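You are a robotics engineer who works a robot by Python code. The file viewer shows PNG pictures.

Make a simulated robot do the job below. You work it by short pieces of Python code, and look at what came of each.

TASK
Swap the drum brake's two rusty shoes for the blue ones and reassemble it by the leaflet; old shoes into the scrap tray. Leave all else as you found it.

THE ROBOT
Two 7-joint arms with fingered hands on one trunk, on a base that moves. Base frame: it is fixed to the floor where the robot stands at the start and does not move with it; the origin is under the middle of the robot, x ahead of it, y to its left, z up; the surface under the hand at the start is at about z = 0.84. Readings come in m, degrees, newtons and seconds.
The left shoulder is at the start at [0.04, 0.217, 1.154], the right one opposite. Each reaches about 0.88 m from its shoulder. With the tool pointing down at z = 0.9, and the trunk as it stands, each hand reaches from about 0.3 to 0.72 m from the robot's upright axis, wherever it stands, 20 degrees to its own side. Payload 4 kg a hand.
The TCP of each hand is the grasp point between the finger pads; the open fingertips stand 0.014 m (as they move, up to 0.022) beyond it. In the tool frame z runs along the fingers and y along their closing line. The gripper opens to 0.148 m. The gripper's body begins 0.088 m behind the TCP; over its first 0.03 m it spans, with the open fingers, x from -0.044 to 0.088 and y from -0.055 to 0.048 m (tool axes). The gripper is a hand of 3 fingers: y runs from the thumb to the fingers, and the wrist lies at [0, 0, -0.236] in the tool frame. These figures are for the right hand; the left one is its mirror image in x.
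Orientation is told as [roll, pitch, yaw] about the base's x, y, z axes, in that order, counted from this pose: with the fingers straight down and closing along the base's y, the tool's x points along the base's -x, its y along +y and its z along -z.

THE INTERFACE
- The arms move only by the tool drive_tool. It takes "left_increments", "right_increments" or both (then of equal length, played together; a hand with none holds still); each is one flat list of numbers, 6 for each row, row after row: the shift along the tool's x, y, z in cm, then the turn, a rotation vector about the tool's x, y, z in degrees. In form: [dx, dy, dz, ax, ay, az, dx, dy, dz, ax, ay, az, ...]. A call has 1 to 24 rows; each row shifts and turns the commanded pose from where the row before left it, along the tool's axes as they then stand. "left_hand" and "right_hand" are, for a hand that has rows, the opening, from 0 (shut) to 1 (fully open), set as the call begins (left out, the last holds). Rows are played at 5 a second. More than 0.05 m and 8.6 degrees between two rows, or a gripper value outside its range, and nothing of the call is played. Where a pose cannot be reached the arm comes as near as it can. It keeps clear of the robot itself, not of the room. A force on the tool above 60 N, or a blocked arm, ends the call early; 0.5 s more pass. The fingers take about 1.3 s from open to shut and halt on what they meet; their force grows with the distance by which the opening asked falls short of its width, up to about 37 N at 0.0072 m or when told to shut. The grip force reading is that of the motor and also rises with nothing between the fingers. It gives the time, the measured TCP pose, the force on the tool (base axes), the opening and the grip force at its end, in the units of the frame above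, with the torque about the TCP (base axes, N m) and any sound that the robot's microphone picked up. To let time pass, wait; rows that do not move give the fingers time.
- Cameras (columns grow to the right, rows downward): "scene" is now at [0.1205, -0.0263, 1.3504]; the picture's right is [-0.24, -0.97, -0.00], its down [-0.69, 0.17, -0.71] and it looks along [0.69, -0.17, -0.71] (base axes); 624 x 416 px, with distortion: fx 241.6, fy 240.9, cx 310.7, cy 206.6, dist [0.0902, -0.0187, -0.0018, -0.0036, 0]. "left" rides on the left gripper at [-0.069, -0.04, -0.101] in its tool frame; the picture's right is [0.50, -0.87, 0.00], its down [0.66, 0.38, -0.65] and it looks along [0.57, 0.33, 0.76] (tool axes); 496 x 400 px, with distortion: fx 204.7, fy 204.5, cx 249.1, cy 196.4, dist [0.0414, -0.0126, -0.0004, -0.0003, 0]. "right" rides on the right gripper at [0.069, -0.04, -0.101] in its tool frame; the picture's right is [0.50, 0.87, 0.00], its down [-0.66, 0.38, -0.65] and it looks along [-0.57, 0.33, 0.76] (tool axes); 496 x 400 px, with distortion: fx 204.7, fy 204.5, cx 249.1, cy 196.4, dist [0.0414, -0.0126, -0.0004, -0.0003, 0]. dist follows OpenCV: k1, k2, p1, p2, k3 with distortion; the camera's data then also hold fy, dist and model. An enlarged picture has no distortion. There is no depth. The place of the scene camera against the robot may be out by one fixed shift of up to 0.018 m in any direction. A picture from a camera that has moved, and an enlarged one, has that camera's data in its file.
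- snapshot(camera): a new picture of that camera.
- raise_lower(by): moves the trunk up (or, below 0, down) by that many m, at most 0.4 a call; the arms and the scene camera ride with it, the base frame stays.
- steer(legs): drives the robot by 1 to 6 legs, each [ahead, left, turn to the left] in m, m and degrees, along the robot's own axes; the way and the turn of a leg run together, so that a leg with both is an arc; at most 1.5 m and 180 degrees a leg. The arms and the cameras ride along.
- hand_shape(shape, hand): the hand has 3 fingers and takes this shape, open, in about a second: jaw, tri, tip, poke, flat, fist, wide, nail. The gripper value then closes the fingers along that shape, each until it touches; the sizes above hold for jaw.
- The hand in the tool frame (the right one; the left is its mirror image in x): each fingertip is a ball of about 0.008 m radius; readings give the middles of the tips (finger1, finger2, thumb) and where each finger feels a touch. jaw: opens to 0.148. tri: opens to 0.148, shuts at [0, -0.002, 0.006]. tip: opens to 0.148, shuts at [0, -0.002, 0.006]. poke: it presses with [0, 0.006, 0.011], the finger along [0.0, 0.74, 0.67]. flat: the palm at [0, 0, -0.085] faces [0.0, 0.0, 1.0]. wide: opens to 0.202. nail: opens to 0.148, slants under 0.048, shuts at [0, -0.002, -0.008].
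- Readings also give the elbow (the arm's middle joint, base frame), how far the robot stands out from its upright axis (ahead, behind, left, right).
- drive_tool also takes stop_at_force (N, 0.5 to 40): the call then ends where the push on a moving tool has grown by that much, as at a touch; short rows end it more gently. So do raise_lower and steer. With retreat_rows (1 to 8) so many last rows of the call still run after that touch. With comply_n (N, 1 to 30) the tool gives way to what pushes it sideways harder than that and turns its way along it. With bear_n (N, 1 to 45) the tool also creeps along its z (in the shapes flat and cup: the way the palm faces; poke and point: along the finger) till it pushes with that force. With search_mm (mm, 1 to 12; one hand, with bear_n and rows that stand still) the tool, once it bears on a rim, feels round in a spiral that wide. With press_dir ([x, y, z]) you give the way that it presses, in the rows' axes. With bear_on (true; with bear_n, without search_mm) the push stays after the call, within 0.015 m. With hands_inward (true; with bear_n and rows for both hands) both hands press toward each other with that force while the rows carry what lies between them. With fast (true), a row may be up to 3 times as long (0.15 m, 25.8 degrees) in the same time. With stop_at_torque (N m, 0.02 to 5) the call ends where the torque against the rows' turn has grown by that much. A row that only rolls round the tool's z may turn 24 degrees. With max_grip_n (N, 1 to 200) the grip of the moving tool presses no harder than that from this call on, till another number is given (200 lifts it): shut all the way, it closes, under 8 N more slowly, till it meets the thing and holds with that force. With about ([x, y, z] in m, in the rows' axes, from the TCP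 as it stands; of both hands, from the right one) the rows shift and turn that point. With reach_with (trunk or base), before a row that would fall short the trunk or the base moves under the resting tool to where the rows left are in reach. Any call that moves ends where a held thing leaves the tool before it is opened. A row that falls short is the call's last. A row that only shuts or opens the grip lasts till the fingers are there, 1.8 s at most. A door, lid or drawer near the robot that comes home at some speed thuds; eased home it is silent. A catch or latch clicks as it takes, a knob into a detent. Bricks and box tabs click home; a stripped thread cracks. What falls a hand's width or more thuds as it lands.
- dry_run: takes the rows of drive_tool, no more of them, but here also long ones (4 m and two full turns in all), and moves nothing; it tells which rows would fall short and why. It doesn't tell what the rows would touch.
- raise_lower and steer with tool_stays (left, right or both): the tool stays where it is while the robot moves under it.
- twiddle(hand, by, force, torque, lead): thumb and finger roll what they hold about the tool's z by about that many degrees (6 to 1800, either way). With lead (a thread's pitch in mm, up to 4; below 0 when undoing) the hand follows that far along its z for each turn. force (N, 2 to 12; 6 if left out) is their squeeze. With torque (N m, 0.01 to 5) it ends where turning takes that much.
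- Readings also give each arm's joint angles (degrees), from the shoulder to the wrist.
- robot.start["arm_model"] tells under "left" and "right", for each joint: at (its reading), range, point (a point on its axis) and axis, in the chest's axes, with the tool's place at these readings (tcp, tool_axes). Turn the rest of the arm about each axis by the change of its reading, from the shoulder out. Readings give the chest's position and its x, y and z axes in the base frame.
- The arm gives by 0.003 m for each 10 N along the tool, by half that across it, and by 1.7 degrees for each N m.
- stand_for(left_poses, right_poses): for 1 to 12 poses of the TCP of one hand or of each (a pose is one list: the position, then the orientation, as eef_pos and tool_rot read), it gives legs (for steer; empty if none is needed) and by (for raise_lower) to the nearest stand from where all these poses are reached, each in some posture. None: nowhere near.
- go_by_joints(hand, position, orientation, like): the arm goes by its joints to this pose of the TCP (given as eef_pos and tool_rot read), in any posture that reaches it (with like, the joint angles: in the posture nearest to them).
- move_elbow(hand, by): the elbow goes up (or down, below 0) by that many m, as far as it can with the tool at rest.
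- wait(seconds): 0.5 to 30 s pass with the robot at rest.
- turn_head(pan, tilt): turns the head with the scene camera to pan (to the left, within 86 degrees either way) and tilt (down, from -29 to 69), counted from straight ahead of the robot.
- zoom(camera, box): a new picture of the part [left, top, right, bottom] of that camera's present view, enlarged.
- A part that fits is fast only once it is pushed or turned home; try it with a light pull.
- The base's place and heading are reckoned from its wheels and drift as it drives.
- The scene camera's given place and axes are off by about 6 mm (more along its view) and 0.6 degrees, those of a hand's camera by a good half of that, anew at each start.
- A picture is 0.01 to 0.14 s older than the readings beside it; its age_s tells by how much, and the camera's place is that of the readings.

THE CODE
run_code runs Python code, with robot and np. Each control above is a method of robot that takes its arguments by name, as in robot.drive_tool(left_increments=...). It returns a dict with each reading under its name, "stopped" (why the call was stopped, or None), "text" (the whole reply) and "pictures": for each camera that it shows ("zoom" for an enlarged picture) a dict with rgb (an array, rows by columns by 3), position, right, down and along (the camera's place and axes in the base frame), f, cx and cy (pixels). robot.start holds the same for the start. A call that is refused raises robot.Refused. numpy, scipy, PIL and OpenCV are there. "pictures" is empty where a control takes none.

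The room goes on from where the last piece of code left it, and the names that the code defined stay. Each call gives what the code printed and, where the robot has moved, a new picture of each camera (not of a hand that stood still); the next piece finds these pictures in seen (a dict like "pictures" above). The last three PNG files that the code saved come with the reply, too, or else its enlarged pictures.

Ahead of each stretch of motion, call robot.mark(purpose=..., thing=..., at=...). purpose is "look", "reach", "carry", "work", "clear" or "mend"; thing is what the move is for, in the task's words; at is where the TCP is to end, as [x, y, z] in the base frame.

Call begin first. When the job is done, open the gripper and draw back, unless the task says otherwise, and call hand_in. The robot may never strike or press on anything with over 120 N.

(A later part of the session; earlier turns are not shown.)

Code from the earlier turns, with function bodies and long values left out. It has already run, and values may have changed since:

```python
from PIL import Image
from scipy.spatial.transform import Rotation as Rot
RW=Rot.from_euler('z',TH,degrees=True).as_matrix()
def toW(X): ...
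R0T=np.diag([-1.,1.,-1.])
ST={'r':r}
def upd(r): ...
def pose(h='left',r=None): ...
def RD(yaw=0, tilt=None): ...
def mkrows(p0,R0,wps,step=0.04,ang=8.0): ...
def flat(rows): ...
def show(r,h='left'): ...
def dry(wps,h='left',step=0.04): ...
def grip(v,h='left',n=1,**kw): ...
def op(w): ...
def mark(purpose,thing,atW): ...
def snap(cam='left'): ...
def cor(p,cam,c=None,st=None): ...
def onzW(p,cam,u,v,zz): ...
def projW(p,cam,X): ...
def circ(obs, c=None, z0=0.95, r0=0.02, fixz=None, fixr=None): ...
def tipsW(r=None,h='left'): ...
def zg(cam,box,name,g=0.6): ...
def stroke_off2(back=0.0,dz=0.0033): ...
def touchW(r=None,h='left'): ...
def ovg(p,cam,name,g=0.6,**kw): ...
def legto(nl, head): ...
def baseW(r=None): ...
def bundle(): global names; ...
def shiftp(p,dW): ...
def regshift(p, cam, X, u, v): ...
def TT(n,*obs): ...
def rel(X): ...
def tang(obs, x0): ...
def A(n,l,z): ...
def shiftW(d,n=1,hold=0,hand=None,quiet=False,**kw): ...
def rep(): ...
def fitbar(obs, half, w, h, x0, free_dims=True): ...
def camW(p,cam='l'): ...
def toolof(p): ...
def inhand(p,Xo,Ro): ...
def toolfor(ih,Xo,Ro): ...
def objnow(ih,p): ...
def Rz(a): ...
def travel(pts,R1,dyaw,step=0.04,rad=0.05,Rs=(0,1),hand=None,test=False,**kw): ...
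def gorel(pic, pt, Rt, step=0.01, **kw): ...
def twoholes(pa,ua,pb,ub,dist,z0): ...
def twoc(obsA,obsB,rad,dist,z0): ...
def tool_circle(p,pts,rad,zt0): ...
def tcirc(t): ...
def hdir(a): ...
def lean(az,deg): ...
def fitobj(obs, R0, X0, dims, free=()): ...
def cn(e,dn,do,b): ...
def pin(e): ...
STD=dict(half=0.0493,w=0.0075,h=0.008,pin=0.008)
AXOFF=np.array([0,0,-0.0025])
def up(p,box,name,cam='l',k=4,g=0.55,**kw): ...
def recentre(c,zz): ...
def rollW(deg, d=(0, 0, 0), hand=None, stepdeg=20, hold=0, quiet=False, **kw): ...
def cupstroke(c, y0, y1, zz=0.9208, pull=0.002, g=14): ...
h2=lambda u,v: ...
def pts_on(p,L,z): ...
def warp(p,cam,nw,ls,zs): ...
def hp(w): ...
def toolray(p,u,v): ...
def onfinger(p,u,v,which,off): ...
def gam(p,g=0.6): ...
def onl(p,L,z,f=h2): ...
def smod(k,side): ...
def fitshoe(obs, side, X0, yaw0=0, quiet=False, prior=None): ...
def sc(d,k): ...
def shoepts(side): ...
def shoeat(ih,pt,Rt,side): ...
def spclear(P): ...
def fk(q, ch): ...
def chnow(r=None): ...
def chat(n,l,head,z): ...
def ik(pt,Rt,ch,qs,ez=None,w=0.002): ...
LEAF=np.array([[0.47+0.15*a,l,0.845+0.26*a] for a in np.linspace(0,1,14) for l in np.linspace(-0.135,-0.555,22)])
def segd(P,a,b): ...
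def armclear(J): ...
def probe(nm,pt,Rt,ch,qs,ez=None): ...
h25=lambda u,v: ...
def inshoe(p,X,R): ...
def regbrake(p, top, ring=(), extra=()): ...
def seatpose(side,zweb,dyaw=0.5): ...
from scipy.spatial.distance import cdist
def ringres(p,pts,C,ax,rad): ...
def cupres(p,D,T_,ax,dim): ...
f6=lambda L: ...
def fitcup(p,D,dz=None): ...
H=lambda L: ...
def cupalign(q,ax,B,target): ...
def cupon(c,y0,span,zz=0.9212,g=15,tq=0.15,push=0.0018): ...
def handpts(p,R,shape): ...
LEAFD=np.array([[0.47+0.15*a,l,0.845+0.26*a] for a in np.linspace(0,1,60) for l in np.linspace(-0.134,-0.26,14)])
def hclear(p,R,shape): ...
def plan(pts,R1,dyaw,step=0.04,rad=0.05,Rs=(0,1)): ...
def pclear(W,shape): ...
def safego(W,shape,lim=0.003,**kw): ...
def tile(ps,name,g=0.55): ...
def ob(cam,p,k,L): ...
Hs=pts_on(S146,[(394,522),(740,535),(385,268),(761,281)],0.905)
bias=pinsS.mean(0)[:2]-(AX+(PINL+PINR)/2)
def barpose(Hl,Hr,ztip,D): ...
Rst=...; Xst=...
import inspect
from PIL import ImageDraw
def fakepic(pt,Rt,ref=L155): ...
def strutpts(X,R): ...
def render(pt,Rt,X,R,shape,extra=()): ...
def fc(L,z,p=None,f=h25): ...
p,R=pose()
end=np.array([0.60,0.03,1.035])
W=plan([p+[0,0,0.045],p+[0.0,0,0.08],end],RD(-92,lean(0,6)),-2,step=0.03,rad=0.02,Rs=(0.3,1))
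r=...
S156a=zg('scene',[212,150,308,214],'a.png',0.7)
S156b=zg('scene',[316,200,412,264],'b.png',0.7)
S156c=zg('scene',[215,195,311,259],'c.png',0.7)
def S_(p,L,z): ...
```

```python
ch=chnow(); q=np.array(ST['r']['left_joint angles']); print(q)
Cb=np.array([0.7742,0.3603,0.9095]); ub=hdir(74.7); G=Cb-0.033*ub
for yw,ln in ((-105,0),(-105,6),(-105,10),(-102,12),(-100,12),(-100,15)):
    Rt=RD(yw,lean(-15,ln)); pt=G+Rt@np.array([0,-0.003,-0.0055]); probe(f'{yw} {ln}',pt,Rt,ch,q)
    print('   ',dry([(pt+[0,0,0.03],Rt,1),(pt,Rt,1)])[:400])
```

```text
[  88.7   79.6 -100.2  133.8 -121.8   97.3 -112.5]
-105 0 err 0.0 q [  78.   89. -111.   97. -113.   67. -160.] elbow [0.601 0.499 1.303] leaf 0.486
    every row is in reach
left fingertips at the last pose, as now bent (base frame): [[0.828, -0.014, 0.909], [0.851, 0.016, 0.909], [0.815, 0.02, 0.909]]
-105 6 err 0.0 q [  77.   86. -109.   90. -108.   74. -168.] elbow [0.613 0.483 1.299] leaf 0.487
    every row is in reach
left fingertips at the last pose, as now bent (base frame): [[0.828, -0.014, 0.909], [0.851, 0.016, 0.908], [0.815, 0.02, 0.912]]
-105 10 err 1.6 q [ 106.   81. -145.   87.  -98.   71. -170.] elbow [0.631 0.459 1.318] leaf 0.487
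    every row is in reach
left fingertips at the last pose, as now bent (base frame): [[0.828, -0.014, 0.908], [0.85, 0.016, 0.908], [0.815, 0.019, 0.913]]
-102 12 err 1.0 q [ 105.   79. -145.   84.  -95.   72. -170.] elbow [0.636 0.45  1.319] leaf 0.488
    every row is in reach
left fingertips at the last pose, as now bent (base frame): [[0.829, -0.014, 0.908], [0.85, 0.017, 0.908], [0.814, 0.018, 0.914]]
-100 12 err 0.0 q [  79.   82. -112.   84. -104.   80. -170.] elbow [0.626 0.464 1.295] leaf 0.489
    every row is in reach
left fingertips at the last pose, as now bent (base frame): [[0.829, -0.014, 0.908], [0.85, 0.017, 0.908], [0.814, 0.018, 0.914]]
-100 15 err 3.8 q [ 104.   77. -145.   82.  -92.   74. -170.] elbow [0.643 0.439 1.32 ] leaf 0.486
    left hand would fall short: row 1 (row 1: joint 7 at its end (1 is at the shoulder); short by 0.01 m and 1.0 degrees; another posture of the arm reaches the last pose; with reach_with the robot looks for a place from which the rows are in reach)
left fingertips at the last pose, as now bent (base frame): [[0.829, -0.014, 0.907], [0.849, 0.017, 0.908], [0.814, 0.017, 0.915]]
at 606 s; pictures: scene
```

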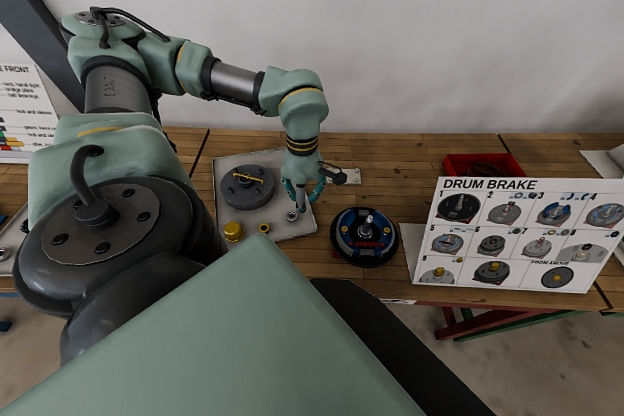

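```python
Rg=RD(-104,lean(-15,8)); Pg=G+Rg@np.array([0,0.005,-0.0055]); hov=Pg+[0,0,0.026]
mark('reach','strut',Pg)
p,R=pose()
r=travel([np.array([0.72,0.29,1.01]),hov+[0,0,0.03],hov],Rg,-12,step=0.035,rad=0.04,hand=op(0.022),hold=1)
rep()
L157=snap('left'); L157z=zg('left',[170,80,330,240],'a.png',0.6); S157=zg('scene',[212,150,308,214],'b.png',0.7); print(L157z['rgb'].shape)
```

```text
left t 608.7 W [0.7713 0.3271 0.9412] rpy [  -7.7   -0.1 -104.1] F [-0.1  0.4  0.3] M [-0.01 -0.02  0.02] w 0.0215 g 0.0 stop None
    {"left joints allow a turn about the tool's z of": [0.0, -340.0], 'stops so far': '1, the hardest at 61 N'}
tips [[0.1869, 0.3134, 0.9338], [0.1958, 0.3443, 0.9337], [0.1646, 0.3365, 0.9374]] touch []
(394, 496, 3)
at 609 s; pictures: scene, left, a.png, b.png
```

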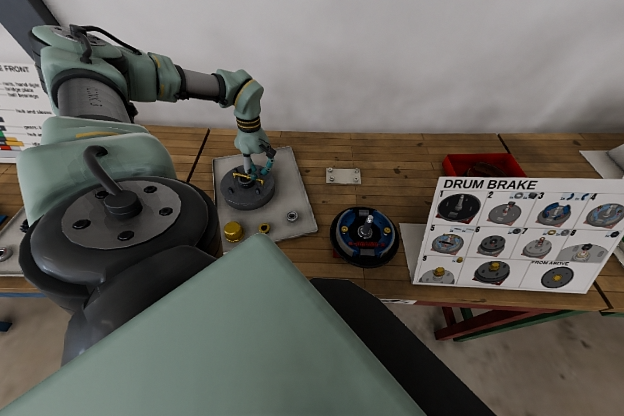

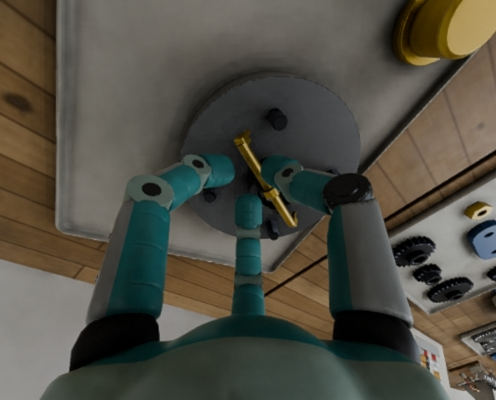

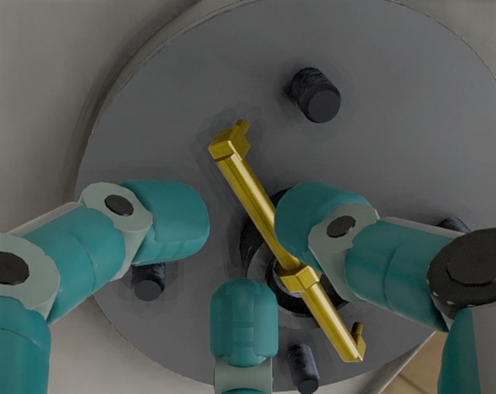

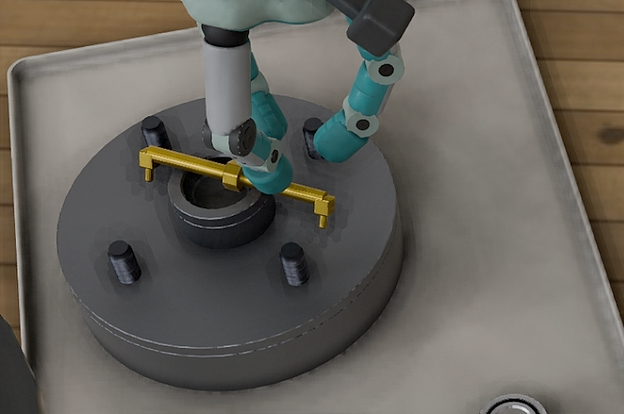

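```python
def big(p,name,k=2.5,g=0.6): Image.fromarray(gam(p,g)).resize((int(p['rgb'].shape[1]*k),int(p['rgb'].shape[0]*k)),Image.LANCZOS).save(name)
L157a=robot.zoom(camera='left',box=[215,118,275,166])['pictures']['zoom']; big(L157a,'a.png',2)
L157b=robot.zoom(camera='left',box=[255,185,315,233])['pictures']['zoom']; big(L157b,'b.png',2)
big(S157,'c.png',2,0.7)
```

```text
at 609 s; pictures: a.png, b.png, c.png
```

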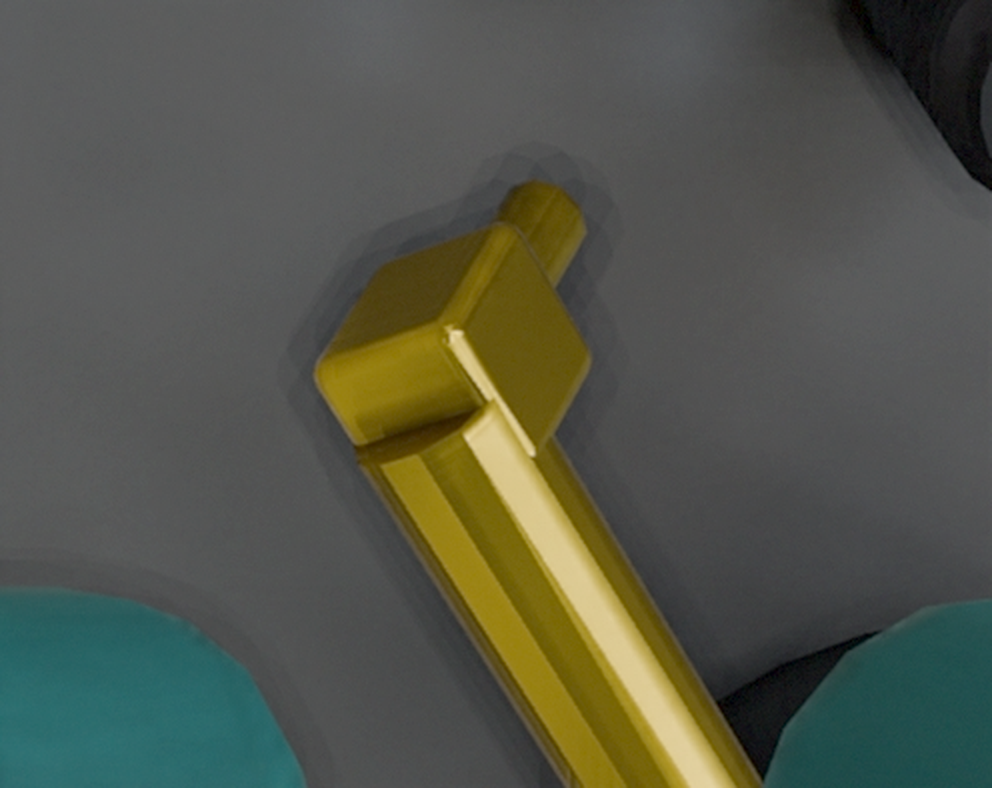

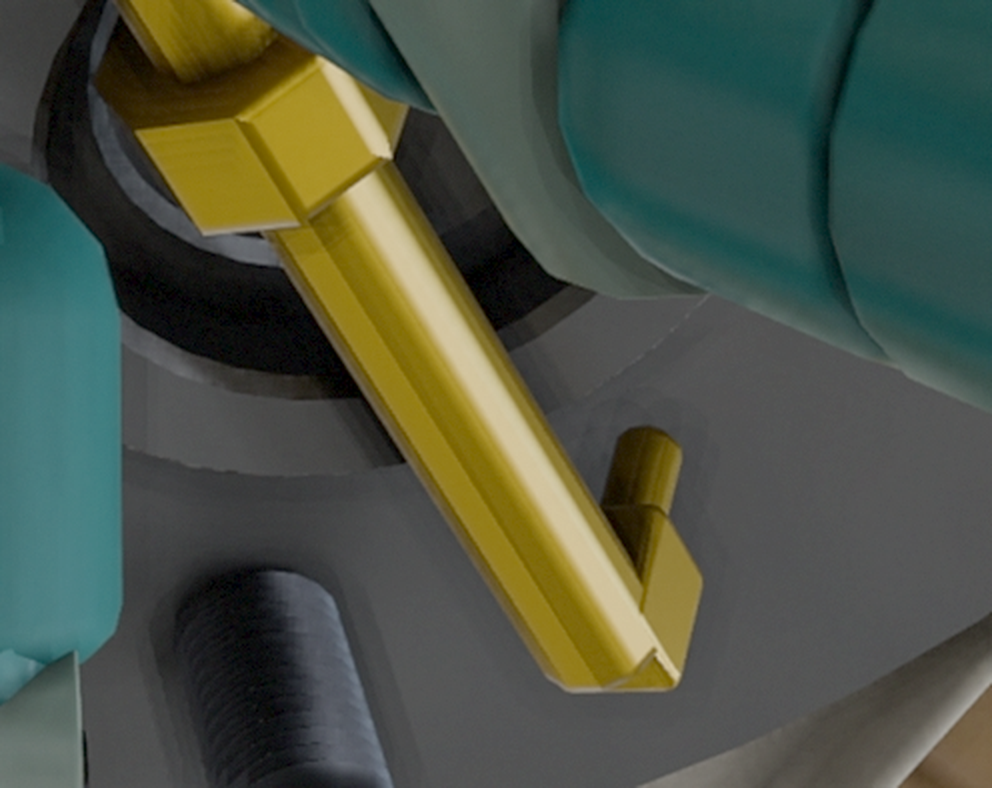

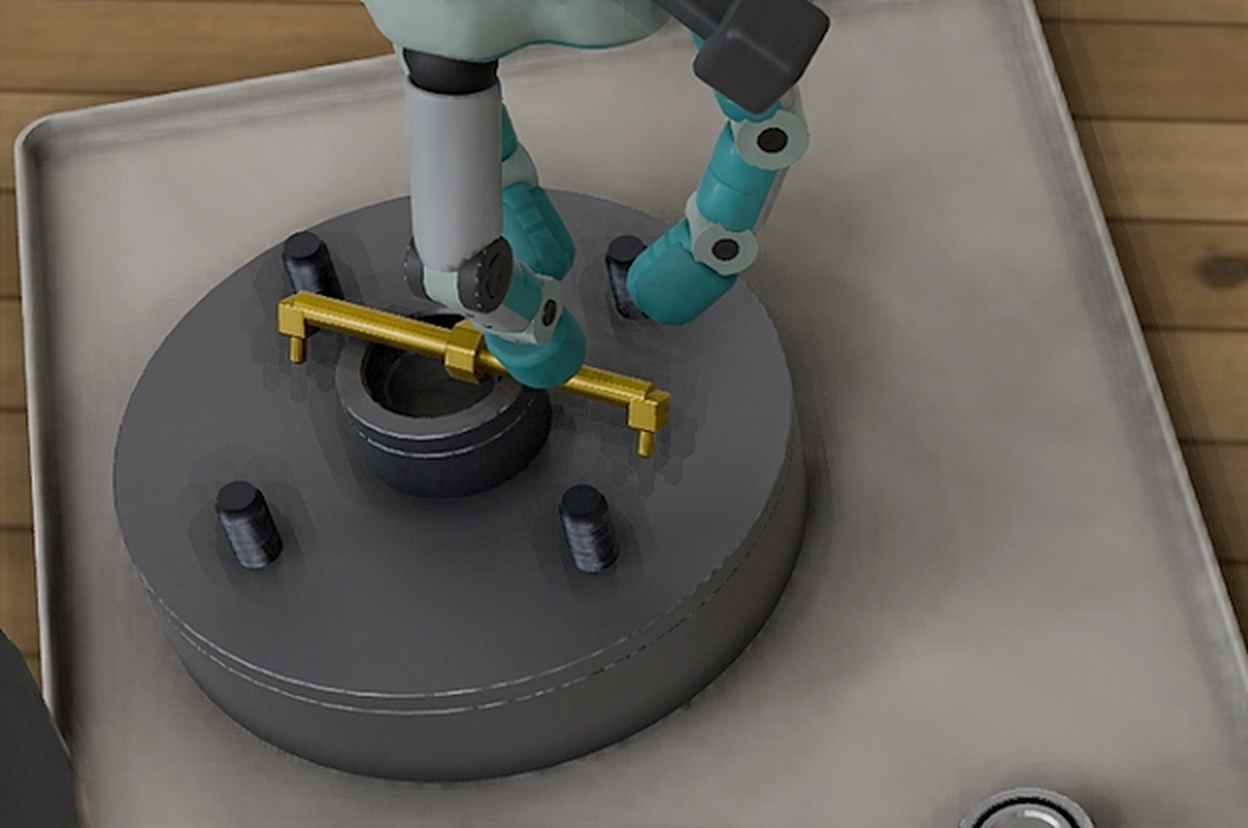

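```python
obsL=ob('l',L157a,2,[(cn(-1,1,1,0),312,368),(cn(-1,-1,1,0),450,330),(cn(-1,-1,1,1),507,218),(cn(-1,1,1,1),385,260),(cn(-1,-1,-1,1),594,356),(cn(-1,-1,-1,0),536,458),(pin(-1),545,213)])+ob('l',L157b,2,[(cn(1,-1,1,0),680,690),(cn(1,-1,1,1),704,582),(cn(1,-1,-1,1),660,505),(pin(1),650,452)])
obsS=ob('s',shiftp(S157,-np.r_[bias,0]),2,[(pin(1),297,360),(pin(-1),645,453),(cn(-1,-1,1,1),657,432),(cn(-1,-1,-1,1),629,426),(cn(1,-1,1,1),278,333),(cn(1,-1,-1,1),303,338)])
for o,fr in ((obsL,()),(obsL,('w','h','pin')),(obsL+obsS,('w','h','pin')),(obsL+obsS,('w','h','pin','half'))):
    X,R,d,res=fitobj(o,Rst,Xst,STD,fr); print(X,d,np.abs(res).max(),np.sqrt(np.mean(res**2)).round(2)); print('  az',np.degrees(np.arctan2(R[1,1],R[0,1])).round(1),'pitch',np.degrees(np.arcsin(R[2,1])).round(1),'roll',np.degrees(np.arcsin(-R[2,0])).round(1),'axis',X+R@AXOFF)
print(res)
print('studs',[onzW(L157z,'l',u,v,0.905) for u,v in ((323,106),(148,290),(308,385))])
print(toolof(L157a)[0],pose()[0])
```

```text
[0.7723 0.3595 0.9108] {} 1.5 0.72
  az 74.6 pitch 0.1 roll 29.0 axis [0.7712 0.3598 0.9086]
[0.7721 0.3591 0.9114] {'w': np.float64(0.0072), 'h': np.float64(0.0081), 'pin': np.float64(0.0076)} 1.6 0.66
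  az 74.6 pitch -0.4 roll 29.7 axis [0.7709 0.3594 0.9092]
[0.7722 0.3592 0.9112] {'w': np.float64(0.0072), 'h': np.float64(0.0081), 'pin': np.float64(0.0076)} 1.6 0.62
  az 74.6 pitch -0.3 roll 29.7 axis [0.771  0.3595 0.909 ]
[0.7724 0.3597 0.9106] {'w': np.float64(0.0072), 'h': np.float64(0.0081), 'pin': np.float64(0.0076), 'half': np.float64(0.0497)} 1.6 0.6
  az 74.6 pitch -0.5 roll 29.8 axis [0.7712 0.36   0.9084]
[ 0.8  0.  -0.3 -1.4  1.6 -0.2 -0.7  0.6 -0.3 -0.3 -0.8  1.4 -0.4  0.2 -0.4 -0.2 -0.2 -0.4  0.5  1.   0.3 -0.3  0.6  0.5  0.6  0.3  0.3  0.4  0.4
  0.3  0.5  0.5  0.5  0.6  0.  -0.1 -0.1  0.2]
studs [array([0.7307, 0.3247, 0.905 ]), array([0.8145, 0.3287, 0.905 ]), array([0.8101, 0.4118, 0.905 ])]
[0.7725 0.3272 0.9396] [0.7713 0.3271 0.9412]
at 609 s; pictures: none, as the robot has not moved
```

```python
Xs,Rs_,_,_=fitobj(obsL,Rst,Xst,STD,('w','h','pin')); Cb=Xs+Rs_@AXOFF; ub=Rs_[:,1]; G=Cb-0.033*ub
p0,R0=toolof(L157a); Pg=G+R0@np.array([0,0.005,-0.0045]); print(Pg-p0)
hubc=np.array([0.7706,0.3682])
for e_ in ([0,-1,0],[-0.866,0.5,0],[0.866,0.5,0]):
    b=Pg+R0@(np.array(e_)*0.0188+[0,0,0.0055]); v=b-Cb; print(b,'hub',np.linalg.norm(b[:2]-hubc).round(4),'along',(v@ub).round(4),'dist',np.linalg.norm(v-ub*(v@ub)).round(4))
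mark('reach','strut',Pg)
rows=mkrows(p0,R0,[(np.r_[Pg[:2],Pg[2]+0.014],R0,0.012),(Pg,R0,0.005)],0.01,8)+[[0]*6]
r=upd(robot.drive_tool(left_increments=flat(rows),stop_at_force=2.0)); show(r); rep()
L158=robot.zoom(camera='left',box=[190,120,310,240])['pictures']['zoom']; big(L158,'a.png',2); S158=zg('scene',[222,155,290,200],'b.png',0.7)
```

```text
[-0.005  -0.0009 -0.0263]
[0.7487 0.331  0.9103] hub 0.0431 along -0.0333 dist 0.0138
[0.7719 0.3084 0.9066] hub 0.0598 along -0.0489 dist 0.0148
[0.7798 0.34   0.9065] hub 0.0297 along -0.0164 dist 0.0141
left t 610.5 W [0.7664 0.3254 0.9146] rpy [  -7.8   -0.1 -104.1] F [-0.1 -1.6  0. ] M [0.02 0.02 0.01] w 0.0218 g 0.0 stop None
    {'left_touch': [None, [0.0233, 0.0086, 0.011], None], "left joints allow a turn about the tool's z of": [0.0, -340.0], 'stops so far': '1, the hardest at 61 N'}
tips [[0.182, 0.3117, 0.9072], [0.1893, 0.3416, 0.9074], [0.1597, 0.3348, 0.9109]] touch [[0.1907, 0.3503, 0.9025]]
at 610 s; pictures: scene, left, a.png, b.png
```

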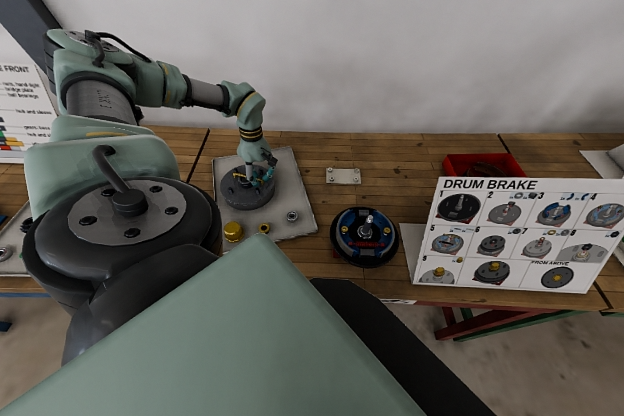

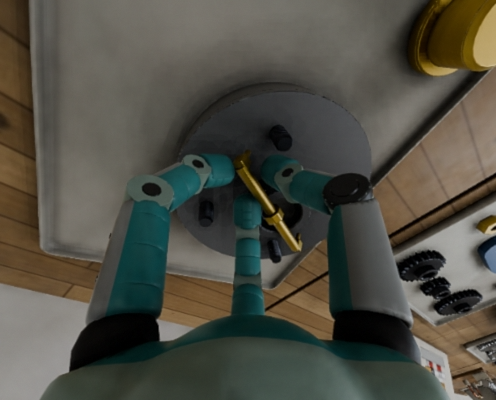

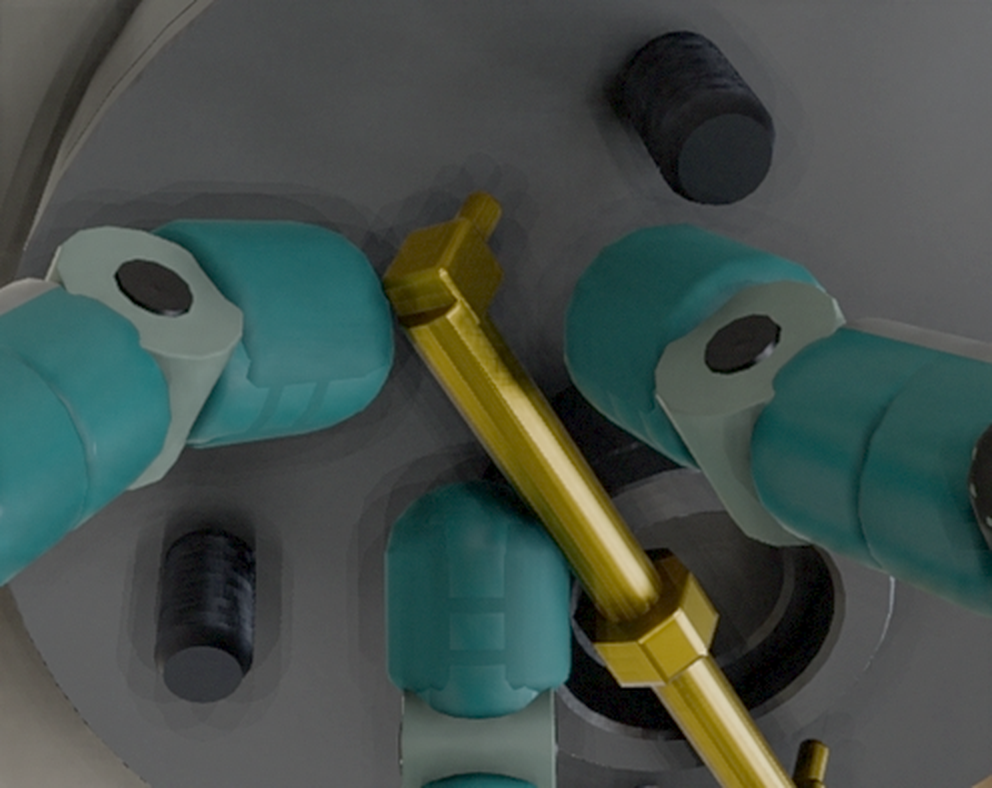

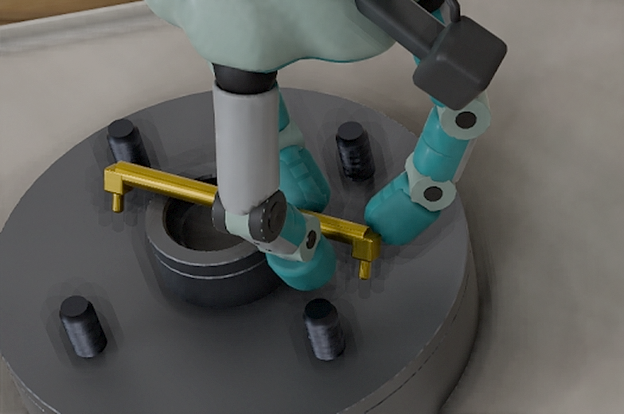

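```python
o=ob('l',L158,2,[(cn(-1,1,1,0),381,281),(cn(-1,-1,1,0),445,271),(cn(-1,-1,1,1),466,215),(cn(-1,-1,-1,1),504,273),(pin(-1),483,207),(pin(1),815,752),(lambda d:[0,0,-0.0025],655,620)])
X,R,d,res=fitobj(o,Rs_,Xs,STD); ih=inhand(L158,X+R@AXOFF,R); print(res,X+R@AXOFF, 'roll',np.degrees(np.arcsin(-R[2,0])))
s_=-(ih[0]@ih[1][:,1]); print('s',s_,'bar pt in tool',ih[0]+s_*ih[1][:,1])
mark('reach','strut',pose()[0])
shiftW(0.001*hdir(-15)-0.0005*ub,n=1,quiet=True)
r=grip(0.0,n=2,max_grip_n=4); rep()
L159=robot.zoom(camera='left',box=[190,130,320,260])['pictures']['zoom']; big(L159,'a.png',2); S159=zg('scene',[222,155,290,200],'b.png',0.7)
```

```text
[-0.3  1.6 -0.5 -0.3  1.  -0.2  0.6 -0.  -0.6 -0.6  0.1  0.7 -0.4 -1.2] [0.7699 0.3574 0.9122] roll 26.862903824039474
s -0.03266901288872196 bar pt in tool [ 0.0001 -0.0052  0.0033]
left t 612.4 W [0.7675 0.3252 0.915 ] rpy [  -7.7   -0.1 -104.1] F [-1.3 -0.  -0.1] M [-0.02 -0.03  0.01] w 0.0114 g 4.0 stop None
    {'left_mean force': [-0.03, -0.01, 0.09], 'left_touch': [[-0.0065, 0.0015, 0.0045], [0.0044, -0.0002, 0.004], [-0.0001, -0.0089, 0.004]], 'right_mean force': [0.21, -0.09, 0.11], "left joints allow a turn about the tool's z of": [0.0, -340.0], 'stops so far': '1, the hardest at 61 N'}
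tips [[0.1812, 0.3201, 0.9099], [0.1845, 0.3333, 0.9092], [0.1639, 0.3333, 0.9118]] touch [[0.1786, 0.3227, 0.9104], [0.1796, 0.3337, 0.9111], [0.1702, 0.3314, 0.9122]]
at 612 s; pictures: scene, left, a.png, b.png
```

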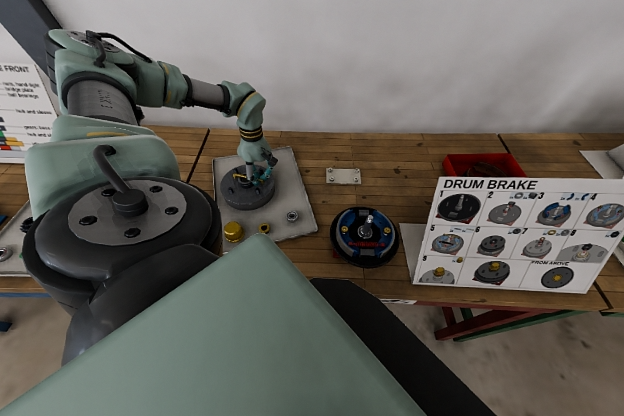

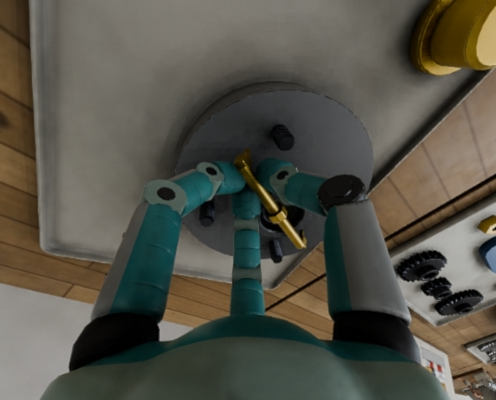

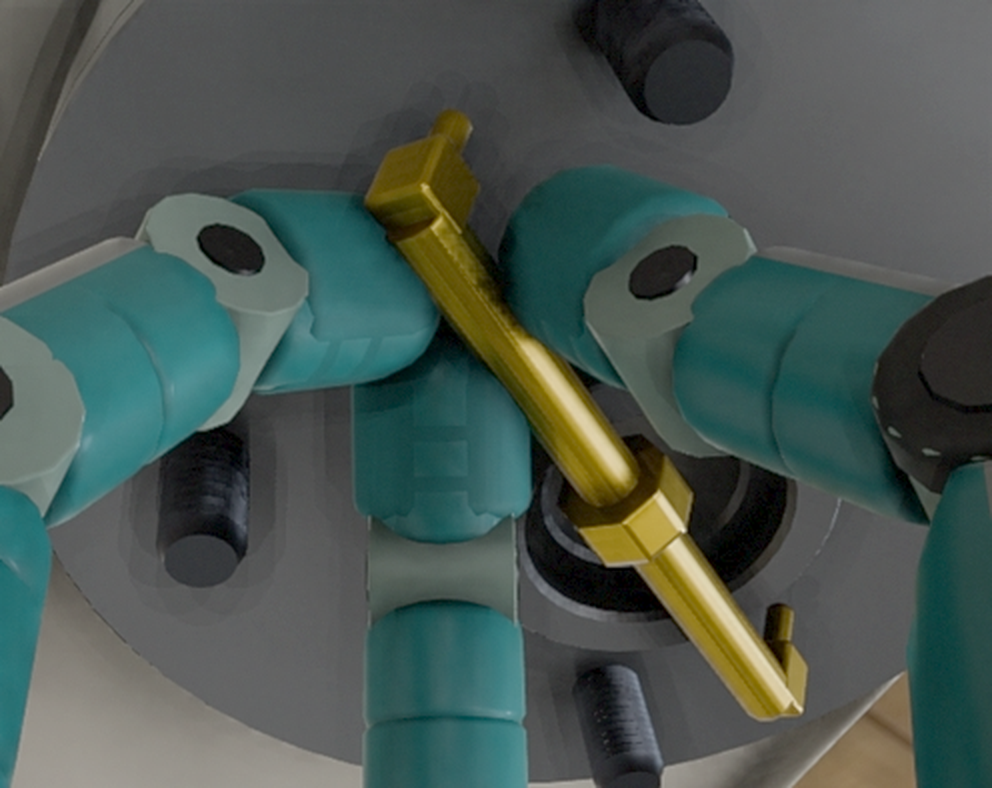

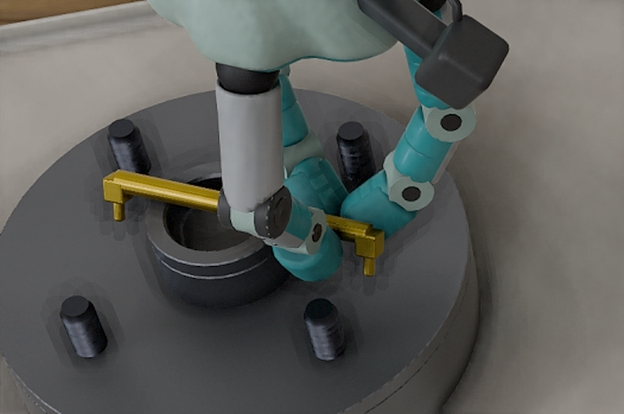

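```python
r=grip(0.0,n=2,max_grip_n=16); rep()
mark('carry','strut',A(0.034,-0.033,0.918))
r=shiftW([0,0,0.018],n=3); rep()
L160=robot.zoom(camera='left',box=[190,130,320,260])['pictures']['zoom']; big(L160,'a.png',2); S160=robot.zoom(camera='scene',box=[222,150,290,195])['pictures']['zoom']; big(S160,'b.png',2,0.7)
```

```text
left t 613.2 W [0.7675 0.3251 0.915 ] rpy [  -7.7   -0.1 -104.1] F [-0.7 -0.2 -0.5] M [-0.01  0.02  0.02] w 0.0108 g 16.1 stop None
    {'left_mean force': [-0.17, 0.49, -0.01], 'left_touch': [None, None, [-0.0003, -0.0091, 0.0022]], 'right_mean force': [-0.18, 0.24, -0.03], "left joints allow a turn about the tool's z of": [0.0, -340.0], 'stops so far': '1, the hardest at 61 N'}
tips [[0.1808, 0.3226, 0.9121], [0.1833, 0.3318, 0.9109], [0.1648, 0.3326, 0.9119]] touch [[0.1702, 0.3311, 0.914]]
left t 614.2 W [0.7664 0.3272 0.9326] rpy [  -7.7   -0.1 -104. ] F [-0.4 -0.7 -0.6] M [-0.01  0.02  0.02] w 0.0107 g 15.9 stop None
    {'left_touch': [None, None, [0.0006, -0.0085, 0.0033]], "left joints allow a turn about the tool's z of": [0.0, -340.0], 'stops so far': '1, the hardest at 61 N'}
tips [[0.1797, 0.3247, 0.9297], [0.1832, 0.3352, 0.9284], [0.1636, 0.3347, 0.9295]] touch [[0.1697, 0.334, 0.9305]]
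at 614 s; pictures: scene, left, a.png, b.png
```

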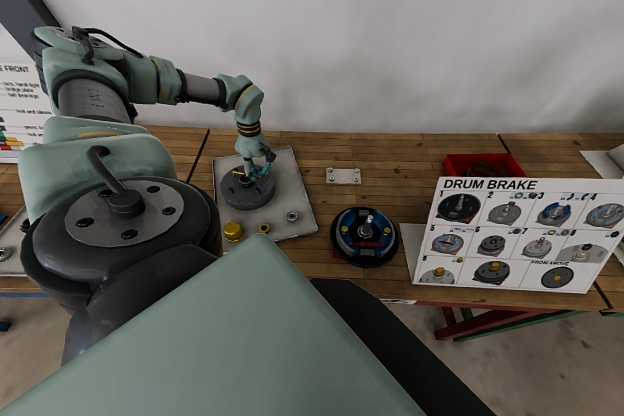

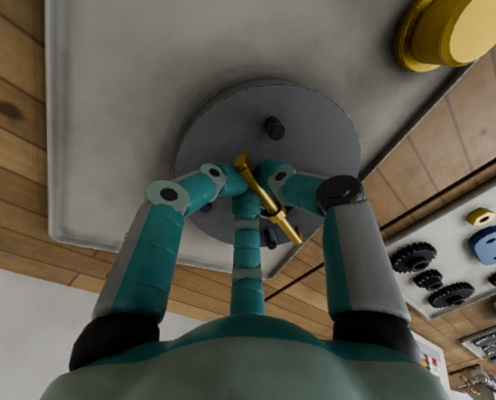

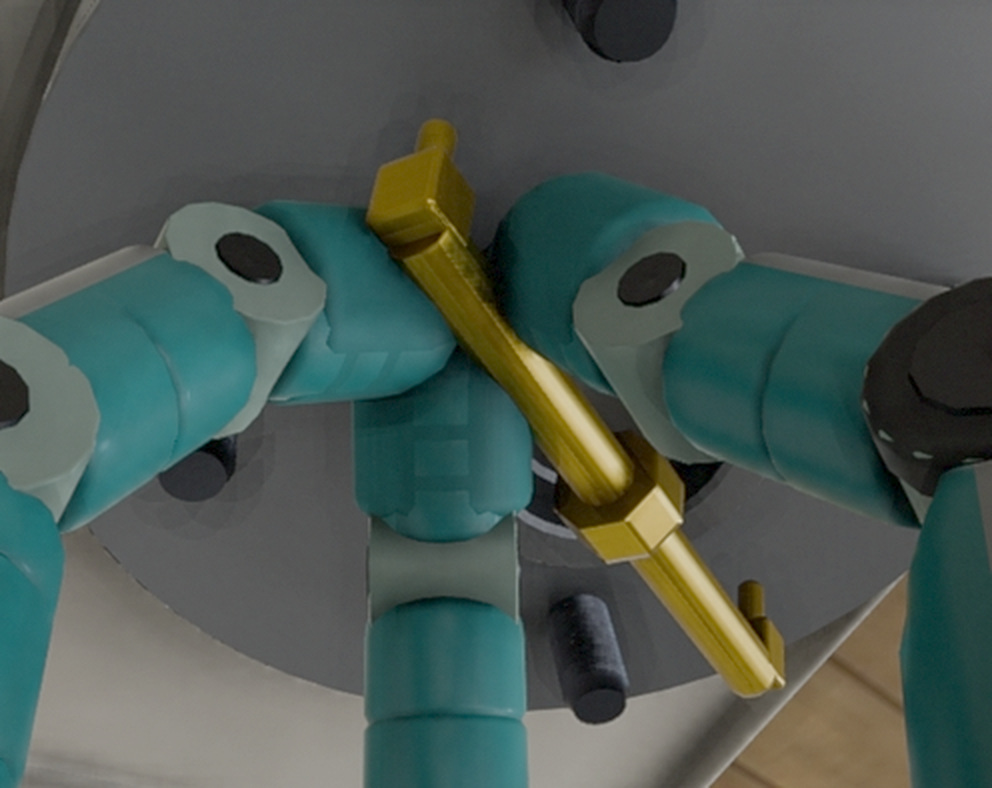

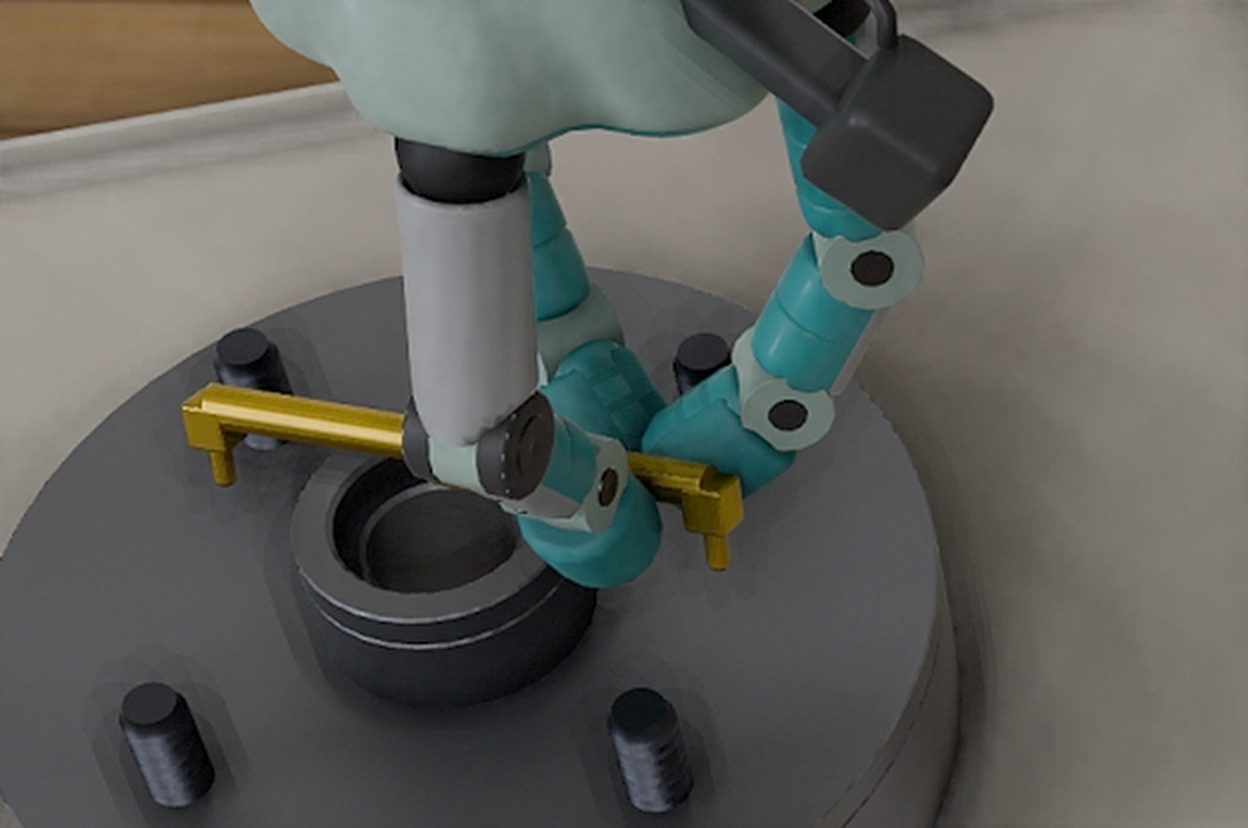

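```python
SD=dict(STD); SD.update(w=0.0072,h=0.0081,pin=0.0076,half=0.0495)
oL=ob('l',L160,2,[(cn(-1,1,1,0),364,222),(cn(-1,-1,1,0),433,202),(cn(-1,-1,1,1),445,146),(cn(-1,1,1,1),378,168),(cn(-1,-1,-1,1),476,197),(pin(-1),438,133),(pin(1),750,588),(cn(1,-1,1,0),786,685),(cn(1,-1,1,1),784,644),(cn(1,-1,-1,1),767,615)])
oS=ob('s',shiftp(S160,-np.r_[bias,0]),2,[(pin(1),225,482),(pin(-1),717,566),(cn(-1,-1,1,1),725,538),(cn(-1,-1,-1,1),683,531),(cn(1,-1,1,1),188,448),(cn(1,-1,-1,1),225,455),(cn(1,-1,1,0),180,406),(cn(-1,1,1,0),742,477)])
def desc(X,R): return 'az %.1f pitch %.1f roll %.1f'%(np.degrees(np.arctan2(R[1,1],R[0,1])),np.degrees(np.arcsin(R[2,1])),np.degrees(np.arcsin(-R[2,0])))
for o in (oL,oL+oS):
    X,R,d,res=fitobj(o,Rs_,Xs+[0,0,0.018],SD); print(X,desc(X,R),res)
X,R,d,res=fitobj(oL,Rs_,Xs+[0,0,0.018],SD); IH=inhand(L160,X,R); print(IH)
def strutat(zl,zr,rollg=0,Hl=None,Hr=None):
    # pose with pin tips over the holes at heights zl, zr; roll>0: pins point to the near side
    Hl=np.array(Hs[2] if Hl is None else Hl); Hr=np.array(Hs[3] if Hr is None else Hr)
    a=np.r_[Hl[:2],zl]; b=np.r_[Hr[:2],zr]; y=(a-b)/np.linalg.norm(a-b); x=np.cross(y,[0,0,1]); x/=np.linalg.norm(x); R=np.stack([x,y,np.cross(x,y)],1)@Rot.from_euler('y',rollg,degrees=True).as_matrix()
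    return (a+b)/2+R@np.array([0,0,SD['h']+SD['pin']]),R
ch=chnow(); q=np.array(ST['r']['left_joint angles'])
for rl in (0,4):
  for zl,zr in ((0.902,0.902),(0.899,0.902),(0.912,0.915)):
    Xo,Ro=strutat(zl,zr,rl); pt,Rt=toolfor(IH,Xo,Ro); print(rl,zl,zr,rel(pt),Rot.from_matrix(Rt@R0T).as_euler('xyz',degrees=True).round(1),'up',(-Rt[:,2]).round(2),hclear(pt,Rt,'jawS'))
    T=tipsW(); p1,R1=pose(); print('    tips',rel(pt+(T-p1)@R1@Rt.T).tolist())
```

```text
[0.7683 0.3588 0.9296] az 76.1 pitch -7.4 roll 19.1 [ 0.8  0.5 -0.4  0.  -0.8 -0.2  0.4 -0.1  0.2 -0.3 -0.1 -0.1  0.2  0.  -0.2  0.7 -0.3 -1.2  0.2  0.6]
[0.7692 0.3604 0.9272] az 76.3 pitch -6.2 roll 19.5 [ 1.1  0.2 -0.7 -0.2 -0.9  0.2  1.   0.2  0.  -0.1  0.3  0.7  0.5  0.6 -0.2  0.9 -0.2 -0.8  0.2  0.9  1.   0.7  1.2  0.3  0.8  0.5  1.3  0.6  1.
  0.9  0.8  0.8  1.   1.   0.6  0.5]
(array([ 0.032, -0.006,  0.002]), array([[-0.0399,  0.9922,  0.1179],
       [ 0.9796,  0.0156,  0.2003],
       [ 0.1969,  0.1235, -0.9726]]))
0 0.902 0.902 [ 0.0416 -0.0301  0.9171] [ 11.6   6.8 -86.9] up [-0.2  -0.13  0.97] (np.float64(0.0145), np.float64(-0.0148))
    tips [[0.0457, -0.0356, 0.9146], [0.0463, -0.0246, 0.9151], [0.0285, -0.0301, 0.9092]]
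0 0.899 0.902 [ 0.0416 -0.0296  0.9165] [ 11.6   5.  -86.9] up [-0.2  -0.1   0.98] (np.float64(0.0135), np.float64(-0.0123))
    tips [[0.0457, -0.0352, 0.9143], [0.0463, -0.0241, 0.9144], [0.0285, -0.0298, 0.9087]]
0 0.912 0.915 [ 0.0416 -0.0296  0.9295] [ 11.6   5.  -86.9] up [-0.2  -0.1   0.98] (np.float64(0.0135), np.float64(-0.0068))
    tips [[0.0457, -0.0352, 0.9273], [0.0463, -0.0241, 0.9274], [0.0285, -0.0298, 0.9217]]
4 0.902 0.902 [ 0.0426 -0.0301  0.9166] [  7.6   6.9 -87.4] up [-0.13 -0.13  0.98] (np.float64(0.0147), np.float64(-0.0182))
    tips [[0.0466, -0.0356, 0.9138], [0.0472, -0.0245, 0.9142], [0.029, -0.0301, 0.9096]]
4 0.899 0.902 [ 0.0426 -0.0296  0.916 ] [  7.6   5.2 -87.4] up [-0.13 -0.1   0.99] (np.float64(0.0134), np.float64(-0.0145))
    tips [[0.0466, -0.0352, 0.9135], [0.0472, -0.0242, 0.9135], [0.029, -0.0298, 0.9091]]
4 0.912 0.915 [ 0.0426 -0.0296  0.929 ] [  7.6   5.2 -87.4] up [-0.13 -0.1   0.99] (np.float64(0.0134), np.float64(-0.0108))
    tips [[0.0466, -0.0352, 0.9265], [0.0472, -0.0242, 0.9265], [0.029, -0.0298, 0.9221]]
at 614 s; pictures: none, as the robot has not moved
```

```python
print(np.array(LEAF).shape, LEAFD.shape); 
e=LEAFD[np.argsort(-LEAFD[:,1])[:400]]
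for z in (0.86,0.9,0.95,1.0,1.02,1.04,1.06,1.08):
    m=LEAFD[np.abs(LEAFD[:,2]-z)<0.006]
    if len(m): print(z,rel(m[m[:,1].argmax()]))
print(LEAFD[:,2].max())
for rl,pit in ((0,7),(0,9),(-3,7),(-3,9),(0,5)):
  for zl in (0.935,0.906,0.8985):
    Xo,Ro=strutat(zl,zl+0.099*np.sin(np.radians(pit)),rl); pt,Rt=toolfor(IH,Xo,Ro)
    if zl<0.9: pt=pt-[0,0.002,0.099*np.sin(np.radians(pit))*0.83-0.003]
    P=handpts(pt,Rt,'jawS'); D=cdist(P[:,:3],LEAFD)-P[:,3:4]; i,j=np.unravel_index(D.argmin(),D.shape)
    print(rl,pit,zl,rel(pt),(-Rt[:,2]).round(2),hclear(pt,Rt,'jawS'),i,rel(P[i,:3]),rel(LEAFD[j]))
S160b=robot.zoom(camera='scene',box=[225,120,300,170])['pictures']['zoom']
p1,R1=pose(); P=handpts(p1,R1,'jawS')[-3:]
im=Image.fromarray(gam(S160b,0.7)).resize((1248,832),Image.LANCZOS); d=ImageDraw.Draw(im)
for c in P:
    u,v=projW(S160b,'s',c[:3]+np.r_[bias,0])[0]*2; rr=2*S160b['f']*c[3]/((c[:3]-toW(S160b['position']))@(RW.T@S160b['along'])); d.ellipse([u-rr,v-rr,u+rr,v+rr],outline=(255,0,0))
im.save('a.png')
S160c=robot.zoom(camera='scene',box=[390,165,480,225])['pictures']['zoom']
im=Image.fromarray(gam(S160c,0.9)).resize((1248,832),Image.LANCZOS); d=ImageDraw.Draw(im)
for u,v in projW(S160c,'s',LEAFD+np.r_[bias,0])*2: d.ellipse([u-2,v-2,u+2,v+2],fill=(255,0,0))
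im.save('b.png')
```

```text
(308, 3) (840, 3)
0.86 [-0.1105 -0.1299  0.8582]
0.9 [-0.0877 -0.1299  0.8979]
0.95 [-0.0597 -0.1299  0.9464]
1.0 [-0.0317 -0.1299  0.9948]
1.02 [-0.019  -0.1299  1.0169]
1.04 [-0.0089 -0.1299  1.0345]
1.06 [ 0.0039 -0.1299  1.0565]
1.08 [ 0.014  -0.1299  1.0742]
1.105
0 7 0.935 [ 0.0416 -0.028   0.9599] [-0.2  -0.01  0.98] (np.float64(0.0099), np.float64(0.0156)) 67 [-0.0246 -0.1136  1.0704] [ 0.0039 -0.1299  1.0565]
0 7 0.906 [ 0.0416 -0.028   0.9309] [-0.2  -0.01  0.98] (np.float64(0.0099), np.float64(0.0037)) 67 [-0.0246 -0.1136  1.0414] [-0.0089 -0.1299  1.0345]
0 7 0.8985 [ 0.0416 -0.03    0.9164] [-0.2  -0.01  0.98] (np.float64(0.0119), np.float64(-0.0026)) 67 [-0.0246 -0.1156  1.0268] [-0.0165 -0.1299  1.0213]
0 9 0.935 [ 0.0416 -0.0274  0.9626] [-0.2   0.03  0.98] (np.float64(0.0084), np.float64(0.0202)) 67 [-0.0246 -0.1092  1.0759] [ 0.0039 -0.1299  1.0565]
0 9 0.906 [ 0.0416 -0.0274  0.9336] [-0.2   0.03  0.98] (np.float64(0.0084), np.float64(0.0088)) 67 [-0.0246 -0.1092  1.0469] [-0.0063 -0.1299  1.0389]
0 9 0.8985 [ 0.0416 -0.0294  0.9162] [-0.2   0.03  0.98] (np.float64(0.0104), np.float64(0.0019)) 67 [-0.0246 -0.1112  1.0295] [-0.0139 -0.1299  1.0257]
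-3 7 0.935 [ 0.0408 -0.028   0.9602] [-0.25 -0.01  0.97] (np.float64(0.0104), np.float64(0.0185)) 67 [-0.0305 -0.1141  1.0671] [-0.0012 -0.1299  1.0477]
-3 7 0.906 [ 0.0408 -0.028   0.9312] [-0.25 -0.01  0.97] (np.float64(0.0104), np.float64(0.006)) 67 [-0.0305 -0.1141  1.0381] [-0.0139 -0.1299  1.0257]
-3 7 0.8985 [ 0.0408 -0.03    0.9167] [-0.25 -0.01  0.97] (np.float64(0.011), np.float64(-0.0008)) 67 [-0.0305 -0.1161  1.0235] [-0.019  -0.1299  1.0169]
-3 9 0.935 [ 0.0408 -0.0273  0.9629] [-0.25  0.02  0.97] (np.float64(0.009), np.float64(0.0229)) 67 [-0.0305 -0.1098  1.0726] [ 0.0013 -0.1299  1.0521]
-3 9 0.906 [ 0.0408 -0.0273  0.9339] [-0.25  0.02  0.97] (np.float64(0.009), np.float64(0.0109)) 67 [-0.0305 -0.1098  1.0436] [-0.0114 -0.1299  1.0301]
-3 9 0.8985 [ 0.0408 -0.0293  0.9165] [-0.25  0.02  0.97] (np.float64(0.0092), np.float64(0.0035)) 67 [-0.0305 -0.1118  1.0262] [-0.019  -0.1299  1.0169]
0 5 0.935 [ 0.0416 -0.0287  0.9571] [-0.2  -0.04  0.98] (np.float64(0.0113), np.float64(0.0111)) 67 [-0.0245 -0.118   1.0646] [ 0.0013 -0.1299  1.0521]
0 5 0.906 [ 0.0416 -0.0287  0.9281] [-0.2  -0.04  0.98] (np.float64(0.0113), np.float64(-0.0014)) 67 [-0.0245 -0.118   1.0356] [-0.0114 -0.1299  1.0301]
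0 5 0.8985 [ 0.0416 -0.0307  0.9165] [-0.2  -0.04  0.98] (np.float64(0.0133), np.float64(-0.0069)) 67 [-0.0245 -0.12    1.024 ] [-0.0165 -0.1299  1.0213]
at 614 s; pictures: a.png, b.png
```

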